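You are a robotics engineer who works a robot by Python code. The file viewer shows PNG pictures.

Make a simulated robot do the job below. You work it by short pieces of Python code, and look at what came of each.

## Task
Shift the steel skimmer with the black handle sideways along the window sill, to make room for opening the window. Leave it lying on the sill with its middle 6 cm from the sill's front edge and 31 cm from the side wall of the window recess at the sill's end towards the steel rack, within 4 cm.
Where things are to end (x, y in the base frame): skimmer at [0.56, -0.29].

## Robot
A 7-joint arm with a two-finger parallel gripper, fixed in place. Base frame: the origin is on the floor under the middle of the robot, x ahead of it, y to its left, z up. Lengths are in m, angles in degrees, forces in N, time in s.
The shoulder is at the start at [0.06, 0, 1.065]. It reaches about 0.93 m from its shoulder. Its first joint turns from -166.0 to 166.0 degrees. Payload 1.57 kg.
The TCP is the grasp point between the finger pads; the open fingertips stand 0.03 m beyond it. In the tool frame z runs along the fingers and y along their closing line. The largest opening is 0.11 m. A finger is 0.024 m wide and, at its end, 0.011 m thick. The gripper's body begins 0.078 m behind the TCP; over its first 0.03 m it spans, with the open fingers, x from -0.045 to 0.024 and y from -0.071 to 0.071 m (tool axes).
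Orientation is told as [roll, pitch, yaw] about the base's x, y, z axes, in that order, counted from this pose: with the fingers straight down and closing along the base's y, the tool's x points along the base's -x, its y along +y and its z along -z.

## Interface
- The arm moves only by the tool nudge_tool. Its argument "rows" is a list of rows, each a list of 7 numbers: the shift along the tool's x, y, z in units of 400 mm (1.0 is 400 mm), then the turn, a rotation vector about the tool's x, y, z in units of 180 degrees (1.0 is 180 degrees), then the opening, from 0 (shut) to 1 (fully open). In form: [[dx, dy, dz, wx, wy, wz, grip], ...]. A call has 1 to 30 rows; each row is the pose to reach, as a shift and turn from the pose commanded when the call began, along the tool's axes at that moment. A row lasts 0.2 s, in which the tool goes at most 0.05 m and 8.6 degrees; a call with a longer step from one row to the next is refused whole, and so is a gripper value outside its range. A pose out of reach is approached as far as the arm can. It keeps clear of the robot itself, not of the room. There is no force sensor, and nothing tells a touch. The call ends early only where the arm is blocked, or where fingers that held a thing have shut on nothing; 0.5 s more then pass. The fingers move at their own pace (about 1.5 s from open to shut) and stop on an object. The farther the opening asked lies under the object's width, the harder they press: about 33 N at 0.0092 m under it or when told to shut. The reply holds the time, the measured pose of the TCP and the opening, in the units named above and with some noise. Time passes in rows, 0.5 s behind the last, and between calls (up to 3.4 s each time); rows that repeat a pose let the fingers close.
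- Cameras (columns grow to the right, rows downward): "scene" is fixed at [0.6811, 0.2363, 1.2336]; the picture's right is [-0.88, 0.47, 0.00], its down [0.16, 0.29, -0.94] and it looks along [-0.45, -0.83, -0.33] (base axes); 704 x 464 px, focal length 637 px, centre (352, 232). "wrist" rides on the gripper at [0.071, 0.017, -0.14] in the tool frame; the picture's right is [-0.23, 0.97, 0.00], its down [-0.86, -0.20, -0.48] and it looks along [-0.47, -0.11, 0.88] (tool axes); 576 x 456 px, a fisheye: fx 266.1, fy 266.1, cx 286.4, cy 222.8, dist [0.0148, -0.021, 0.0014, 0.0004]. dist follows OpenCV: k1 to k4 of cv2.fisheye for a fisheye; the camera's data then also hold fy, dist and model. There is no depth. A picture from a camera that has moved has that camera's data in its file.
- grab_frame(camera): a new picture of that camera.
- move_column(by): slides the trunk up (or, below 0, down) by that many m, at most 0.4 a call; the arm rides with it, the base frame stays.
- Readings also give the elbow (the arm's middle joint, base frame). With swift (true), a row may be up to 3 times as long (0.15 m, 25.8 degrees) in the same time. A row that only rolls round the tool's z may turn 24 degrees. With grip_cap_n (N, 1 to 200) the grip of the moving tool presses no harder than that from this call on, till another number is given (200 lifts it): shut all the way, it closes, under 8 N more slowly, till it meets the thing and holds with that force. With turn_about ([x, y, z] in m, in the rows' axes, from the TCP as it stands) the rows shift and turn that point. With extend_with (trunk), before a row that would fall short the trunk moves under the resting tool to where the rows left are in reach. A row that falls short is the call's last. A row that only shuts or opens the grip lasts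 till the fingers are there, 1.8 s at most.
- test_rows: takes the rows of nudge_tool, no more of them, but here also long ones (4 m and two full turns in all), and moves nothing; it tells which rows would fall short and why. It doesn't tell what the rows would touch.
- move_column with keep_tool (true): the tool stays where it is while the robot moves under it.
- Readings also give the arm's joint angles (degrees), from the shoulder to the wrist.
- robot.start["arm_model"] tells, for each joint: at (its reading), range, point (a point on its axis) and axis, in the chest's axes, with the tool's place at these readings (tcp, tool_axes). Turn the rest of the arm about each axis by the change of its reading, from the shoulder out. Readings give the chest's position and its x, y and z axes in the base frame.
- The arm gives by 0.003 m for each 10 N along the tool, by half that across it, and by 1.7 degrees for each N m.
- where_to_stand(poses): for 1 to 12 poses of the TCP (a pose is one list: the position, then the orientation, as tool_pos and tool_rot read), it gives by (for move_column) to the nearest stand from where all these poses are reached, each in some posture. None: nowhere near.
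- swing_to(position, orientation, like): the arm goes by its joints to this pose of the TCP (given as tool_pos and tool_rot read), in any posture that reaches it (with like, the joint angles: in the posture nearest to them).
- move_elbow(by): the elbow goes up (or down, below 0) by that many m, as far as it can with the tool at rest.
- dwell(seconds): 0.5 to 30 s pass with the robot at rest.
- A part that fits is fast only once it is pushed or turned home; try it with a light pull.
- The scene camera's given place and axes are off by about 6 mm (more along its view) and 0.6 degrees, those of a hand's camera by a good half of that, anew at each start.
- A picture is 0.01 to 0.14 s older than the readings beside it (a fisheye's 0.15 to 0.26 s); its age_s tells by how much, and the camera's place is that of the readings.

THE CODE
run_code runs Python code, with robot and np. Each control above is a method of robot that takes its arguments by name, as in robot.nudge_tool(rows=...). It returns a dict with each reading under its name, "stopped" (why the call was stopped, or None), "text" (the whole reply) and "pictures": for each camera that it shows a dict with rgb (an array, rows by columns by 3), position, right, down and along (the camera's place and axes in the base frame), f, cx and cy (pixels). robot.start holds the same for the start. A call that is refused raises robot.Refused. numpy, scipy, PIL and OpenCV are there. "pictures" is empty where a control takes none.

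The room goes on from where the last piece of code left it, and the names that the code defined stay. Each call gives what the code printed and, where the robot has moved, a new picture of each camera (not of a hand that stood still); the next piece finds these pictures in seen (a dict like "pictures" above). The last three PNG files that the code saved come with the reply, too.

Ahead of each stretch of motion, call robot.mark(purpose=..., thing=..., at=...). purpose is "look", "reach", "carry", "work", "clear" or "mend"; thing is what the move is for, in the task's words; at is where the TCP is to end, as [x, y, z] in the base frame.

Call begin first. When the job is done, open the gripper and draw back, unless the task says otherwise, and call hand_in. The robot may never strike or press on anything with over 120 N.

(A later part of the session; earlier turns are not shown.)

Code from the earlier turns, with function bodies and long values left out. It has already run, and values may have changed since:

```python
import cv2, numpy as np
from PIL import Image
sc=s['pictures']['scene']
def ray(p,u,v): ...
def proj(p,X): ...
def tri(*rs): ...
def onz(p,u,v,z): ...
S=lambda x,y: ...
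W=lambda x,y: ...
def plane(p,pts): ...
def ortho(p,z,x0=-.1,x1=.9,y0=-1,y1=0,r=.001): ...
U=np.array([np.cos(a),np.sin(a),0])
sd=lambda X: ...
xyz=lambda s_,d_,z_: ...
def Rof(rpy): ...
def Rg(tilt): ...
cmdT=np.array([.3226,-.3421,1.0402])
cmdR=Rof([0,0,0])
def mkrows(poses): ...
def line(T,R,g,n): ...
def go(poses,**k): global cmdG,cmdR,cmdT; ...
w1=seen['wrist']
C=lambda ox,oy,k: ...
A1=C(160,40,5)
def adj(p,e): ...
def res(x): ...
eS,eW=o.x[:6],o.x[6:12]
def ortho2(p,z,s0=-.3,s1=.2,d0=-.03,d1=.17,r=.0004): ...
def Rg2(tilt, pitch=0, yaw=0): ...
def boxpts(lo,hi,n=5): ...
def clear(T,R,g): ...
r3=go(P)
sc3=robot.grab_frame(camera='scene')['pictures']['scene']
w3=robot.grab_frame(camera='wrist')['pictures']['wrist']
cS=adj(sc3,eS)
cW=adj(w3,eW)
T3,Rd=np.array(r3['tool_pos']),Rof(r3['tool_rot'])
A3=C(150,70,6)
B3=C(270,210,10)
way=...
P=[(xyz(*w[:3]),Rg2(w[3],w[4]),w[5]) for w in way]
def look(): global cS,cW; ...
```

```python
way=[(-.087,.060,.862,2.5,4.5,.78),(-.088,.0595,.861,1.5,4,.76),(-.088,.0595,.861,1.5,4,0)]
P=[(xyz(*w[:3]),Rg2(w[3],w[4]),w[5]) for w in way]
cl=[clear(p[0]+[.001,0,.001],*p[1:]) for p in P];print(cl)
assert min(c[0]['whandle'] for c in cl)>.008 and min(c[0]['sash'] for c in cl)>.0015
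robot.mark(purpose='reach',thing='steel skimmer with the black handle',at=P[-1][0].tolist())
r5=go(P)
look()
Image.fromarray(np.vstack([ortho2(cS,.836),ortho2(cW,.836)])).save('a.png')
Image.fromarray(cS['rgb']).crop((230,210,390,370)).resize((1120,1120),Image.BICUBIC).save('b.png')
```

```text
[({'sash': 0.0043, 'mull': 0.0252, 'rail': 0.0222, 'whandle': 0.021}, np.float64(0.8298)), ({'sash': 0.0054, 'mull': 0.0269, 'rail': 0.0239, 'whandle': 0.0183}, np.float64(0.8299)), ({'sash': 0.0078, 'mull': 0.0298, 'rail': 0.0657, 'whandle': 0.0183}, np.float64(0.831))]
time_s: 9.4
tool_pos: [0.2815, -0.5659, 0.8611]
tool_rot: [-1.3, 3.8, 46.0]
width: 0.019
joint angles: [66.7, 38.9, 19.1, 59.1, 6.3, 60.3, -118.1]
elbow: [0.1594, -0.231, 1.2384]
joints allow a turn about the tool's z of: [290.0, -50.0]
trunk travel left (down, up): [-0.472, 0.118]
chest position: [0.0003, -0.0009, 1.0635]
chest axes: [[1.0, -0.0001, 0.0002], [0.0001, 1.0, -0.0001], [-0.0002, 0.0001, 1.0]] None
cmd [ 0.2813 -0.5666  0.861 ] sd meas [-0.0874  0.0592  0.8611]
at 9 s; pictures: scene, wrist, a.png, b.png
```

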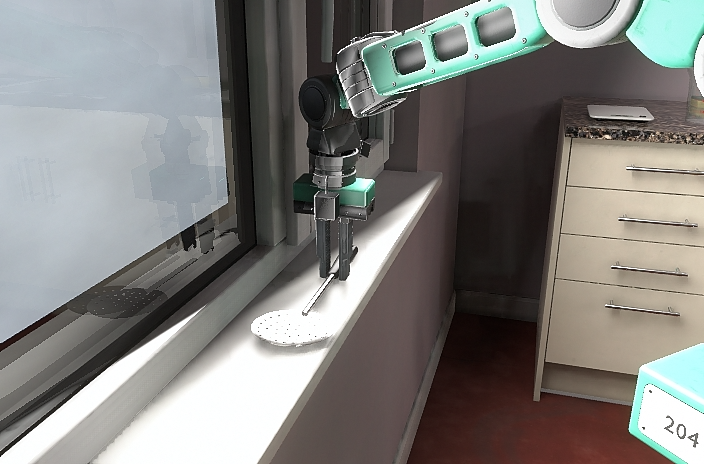

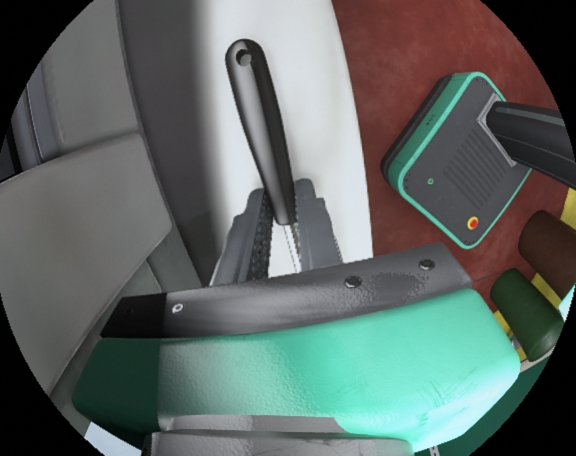

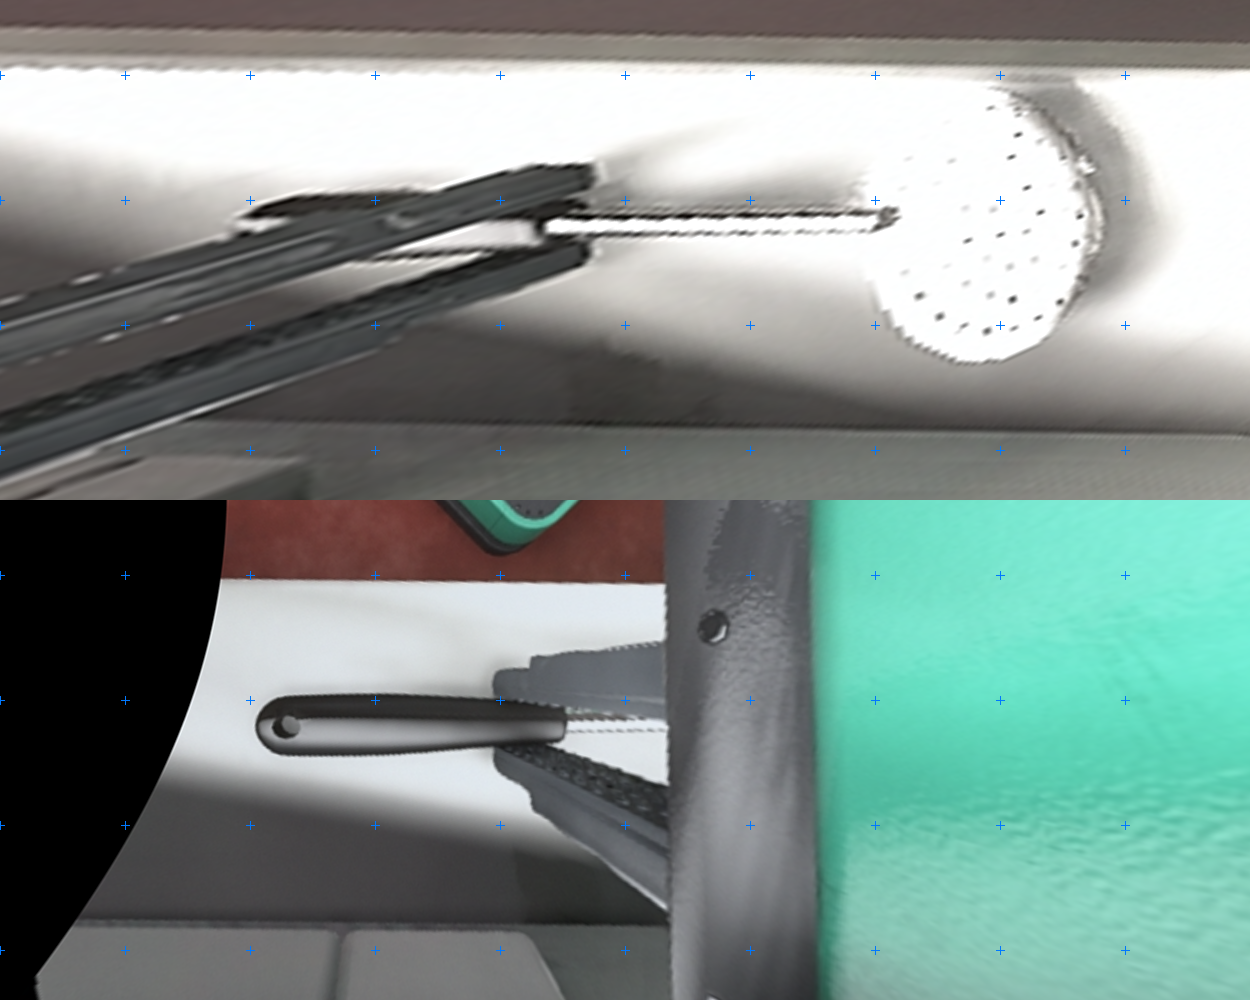

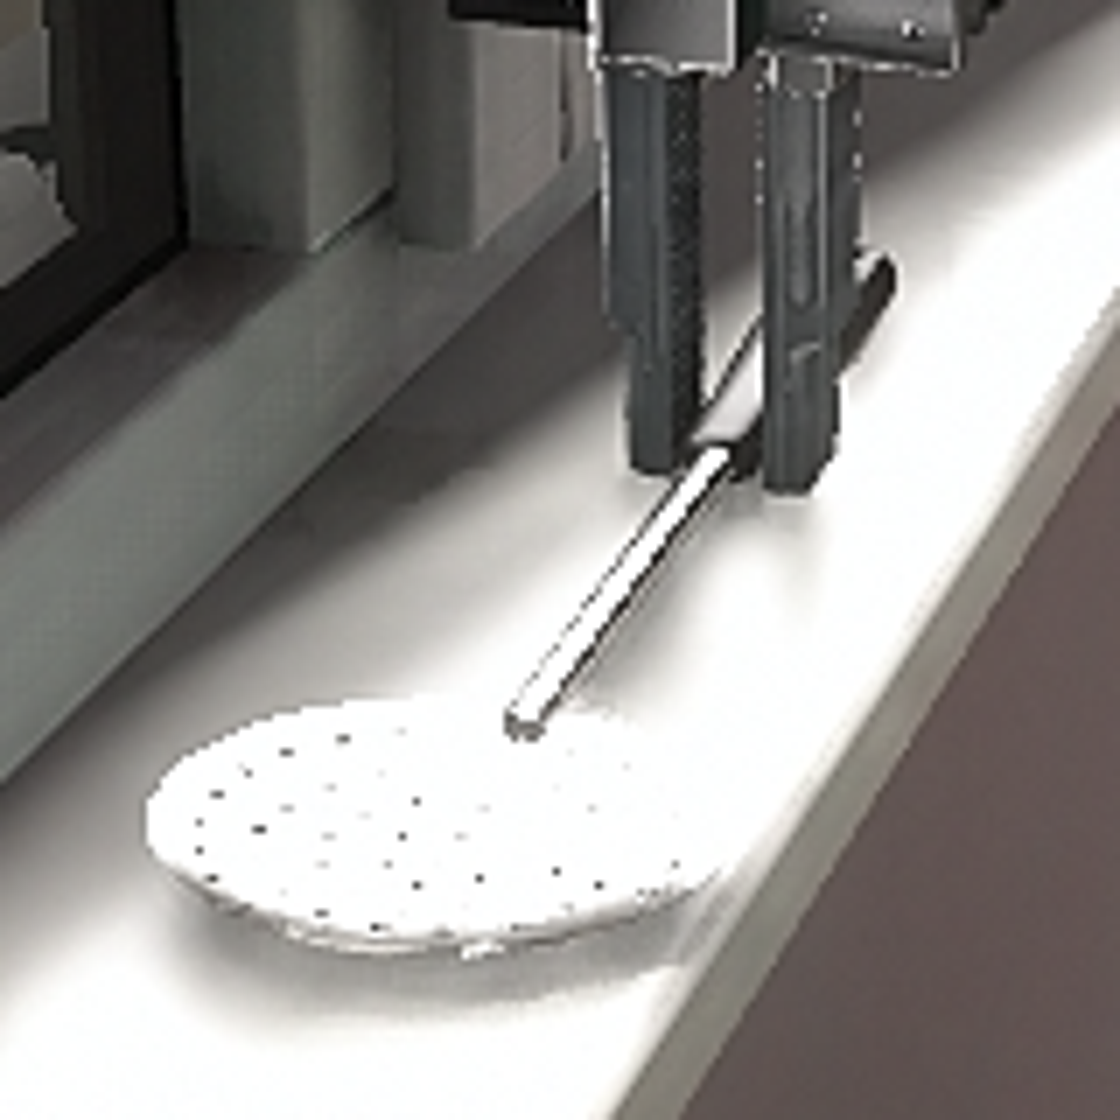

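```python
a0=sd(cmdT);a1=np.array([.2405,.0635,.8612]);n=15
ss=lambda t:(lambda u:u*u*(3-2*u))(np.clip(t,0,1))
P=[]
for i in range(1,n+1):
    e=ss((i-.5)/12.5); h=.03*ss(i/4)*(1-ss((i-10.5)/4.5))
    q=a0+(a1-a0)*e; P.append((xyz(q[0],q[1],q[2]+h),Rg2(1.5,4,-.8*e),0))
cl=[clear(p[0],p[1],.18)[0] for p in P];print([min(c.values()) for c in cl],[c['whandle'] for c in cl])
assert min(c['whandle'] for c in cl)>.01 and min(c['sash'] for c in cl)>.005
robot.mark(purpose='carry',thing='steel skimmer with the black handle',at=P[-1][0].tolist())
r6=go(P)
look()
Image.fromarray(np.vstack([ortho2(cS,.836,.1,.6),ortho2(cW,.836,.1,.6)])).save('a.png')
```

```text
[0.0085, 0.0096, 0.027, 0.0355, 0.0558, 0.0553, 0.0548, 0.0543, 0.0539, 0.0535, 0.053, 0.0524, 0.0523, 0.0523, 0.0523] [0.0165, 0.0194, 0.0377, 0.0667, 0.0911, 0.1142, 0.1449, 0.1786, 0.2117, 0.2413, 0.2655, 0.2833, 0.2921, 0.295, 0.2964]
time_s: 12.8
tool_pos: [0.5124, -0.3332, 0.8611]
tool_rot: [-1.4, 3.8, 45.4]
width: 0.019
joint angles: [33.6, 29.9, 23.1, 68.5, 7.5, 57.7, -85.3]
elbow: [0.2493, -0.1252, 1.2653]
joints allow a turn about the tool's z of: [250.0, -80.0]
trunk travel left (down, up): [-0.472, 0.118]
chest position: [0.0006, -0.001, 1.0635]
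chest axes: [[1.0, 0.0, -0.0001], [0.0, 1.0, 0.0001], [0.0001, -0.0001, 1.0]] None
cmd [ 0.5132 -0.3339  0.8612] sd meas [0.2404 0.0625 0.8611]
at 13 s; pictures: scene, wrist, a.png
```

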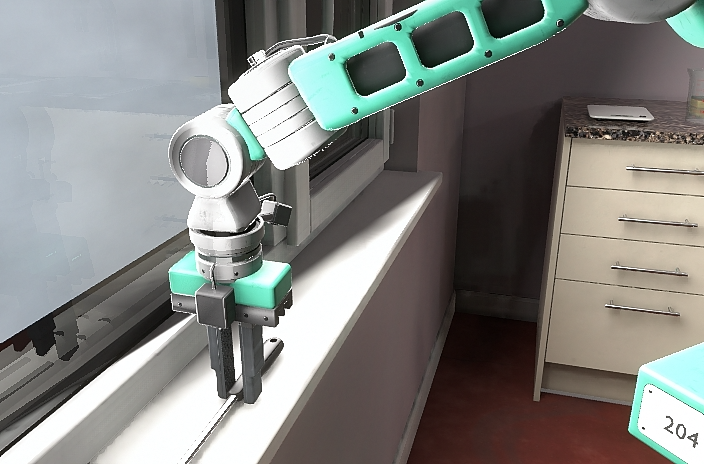

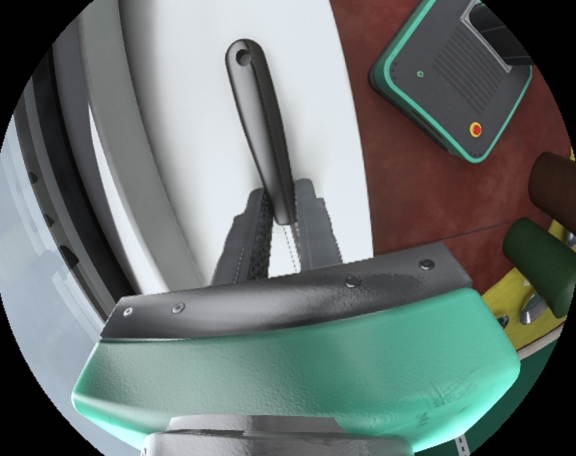

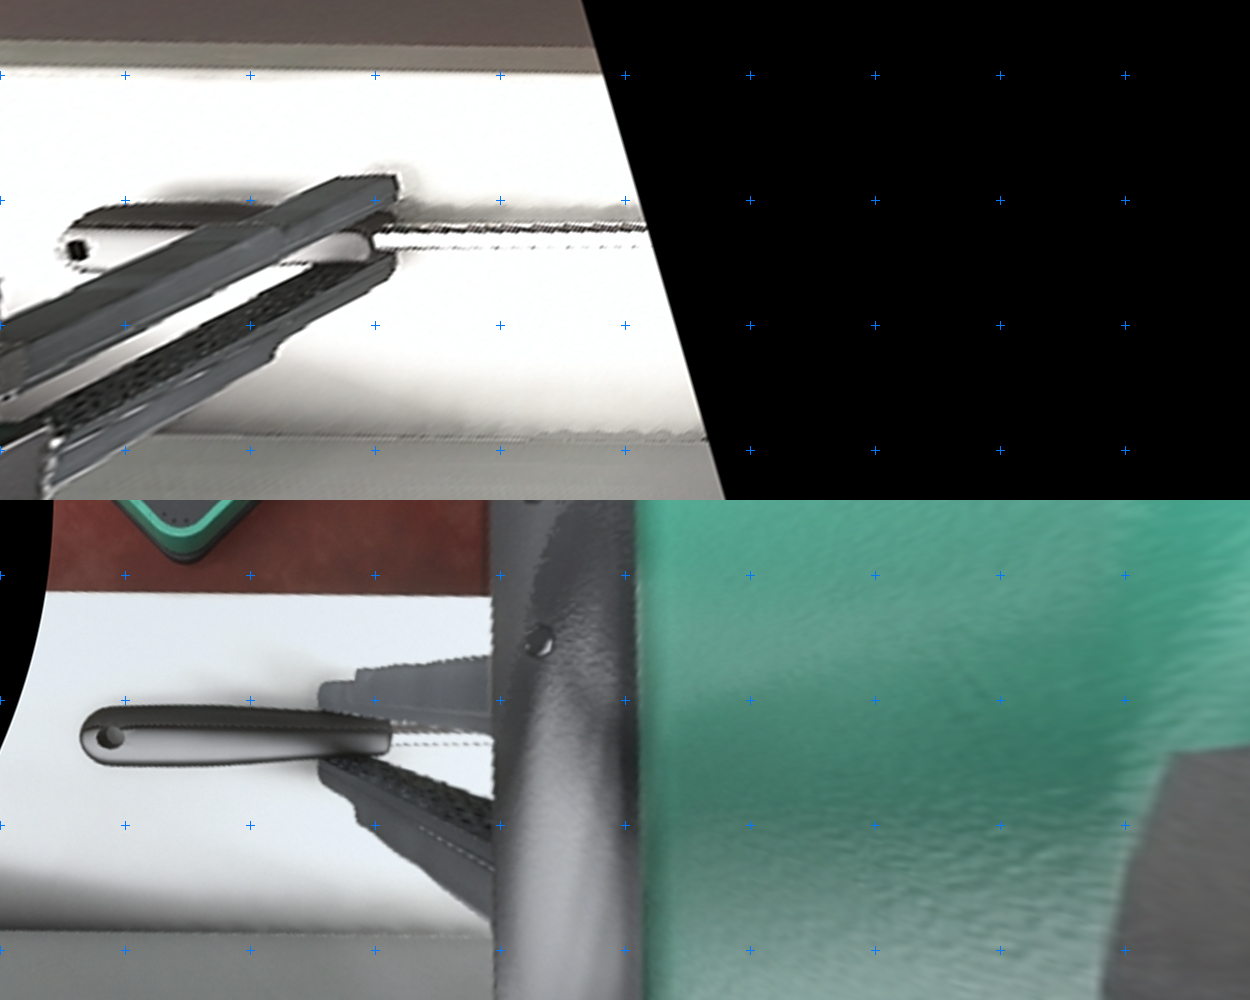

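```python
a0=sd(cmdT);a1=np.array([.295,-.03,1.01]);n=7
P=[(cmdT,cmdR,.42)]
for i in range(1,n+1):
    e=ss(i/n);f=e**1.8
    P.append((xyz(a0[0]+(a1[0]-a0[0])*f,a0[1]+(a1[1]-a0[1])*f,a0[2]+(a1[2]-a0[2])*e),Rg2(1.5,4-9*f,-.8),min(1,.42+.15*i)))
robot.mark(purpose='clear',thing='steel skimmer with the black handle',at=P[-1][0].tolist())
r7=go(P)
look()
Image.fromarray(np.vstack([ortho2(cS,.838,.1,.6),ortho2(cW,.84,.1,.6)])).save('a.png')
```

```text
time_s: 15.4
tool_pos: [0.4843, -0.2299, 1.0105]
tool_rot: [-1.6, -4.8, 45.1]
width: 0.1095
joint angles: [32.2, 4.1, 21.2, 85.2, -10.8, 66.4, -67.2]
elbow: [0.1549, -0.0618, 1.3457]
joints allow a turn about the tool's z of: [240.0, -100.0]
trunk travel left (down, up): [-0.472, 0.118]
chest position: [0.0006, -0.001, 1.0635]
chest axes: [[1.0, 0.0, -0.0001], [0.0, 1.0, 0.0], [0.0001, 0.0, 1.0]] None
cmd [ 0.4842 -0.2296  1.01  ] sd meas [ 0.2949 -0.0297  1.0105]
at 15 s; pictures: scene, wrist, a.png
```

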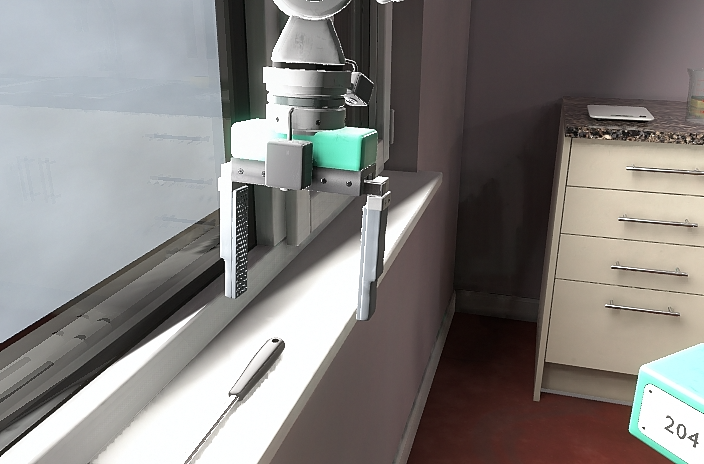

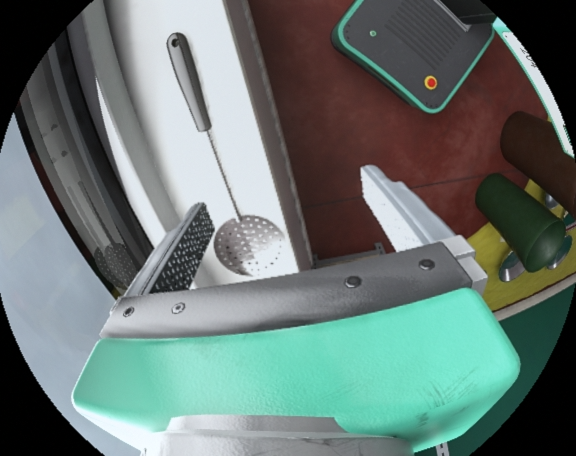

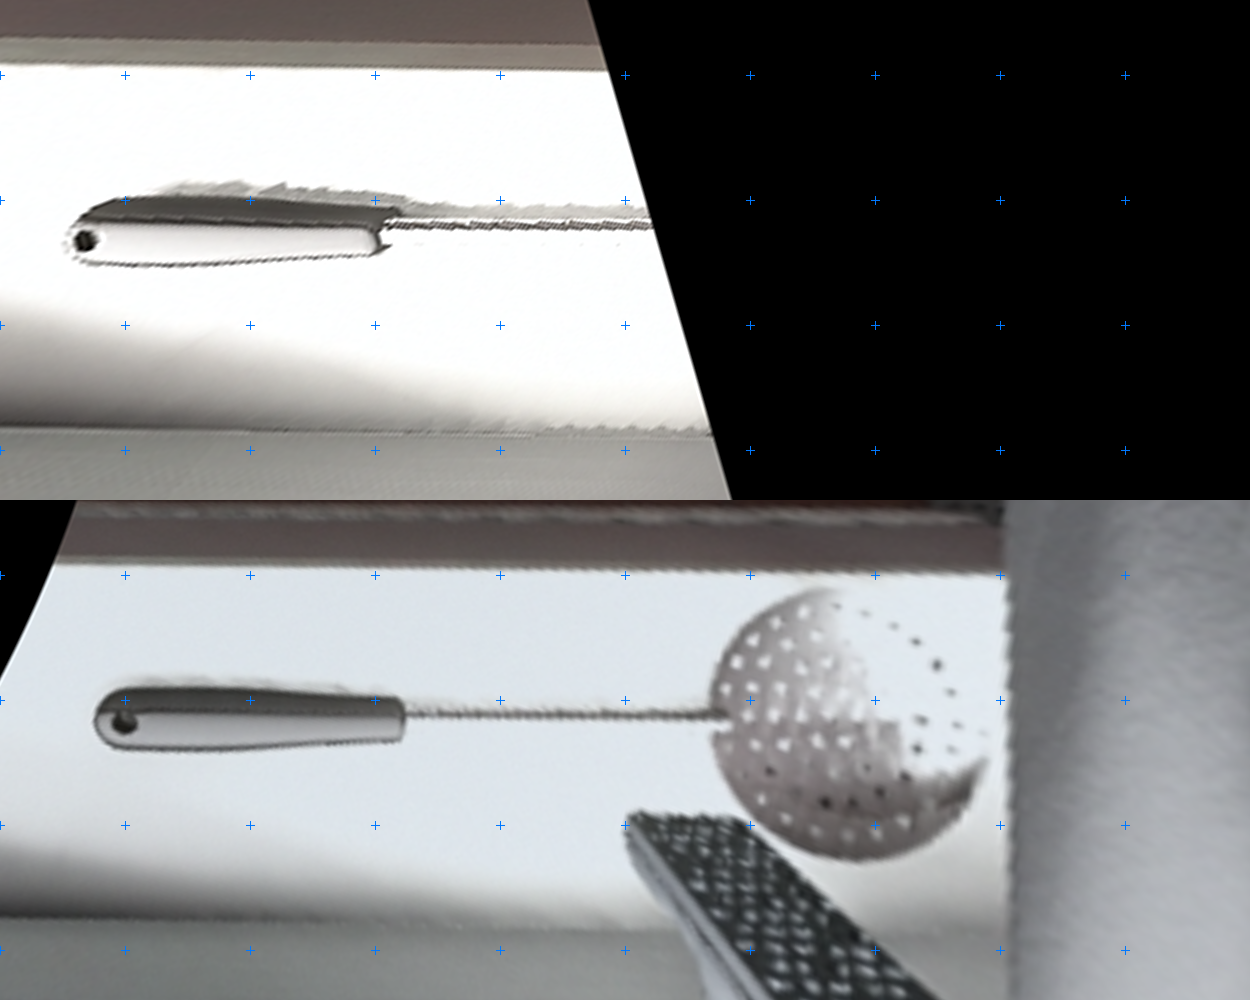

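```python
e1=onz(cW,*proj(cW,xyz(.138,.058,.84)),.838);e2=onz(cW,*proj(cW,xyz(.497,.06,.84)),.852)
m=(e1+e2)/2;print(m,sd(m),np.linalg.norm(m[:2]-[.56,-.29]))
j,e=tri(ray(cS,*proj(cS,xyz(.251,.066,.838))),ray(cW,*proj(cW,xyz(.261,.059,.84))));print('junction',sd(j),e,'middle from it',j+.052*U)
```

```text
[ 0.5582 -0.2784  0.845 ] [0.3116 0.0571 0.845 ] 0.011723397243090383
junction [0.2607 0.059  0.845 ] [np.float64(0.0018068438399346351), np.float64(0.0018068438399346687)] middle from it [ 0.5603 -0.2789  0.845 ]
at 15 s; pictures: none, as the robot has not moved
```

Request:
hand_in()

```text
Handed in.
```

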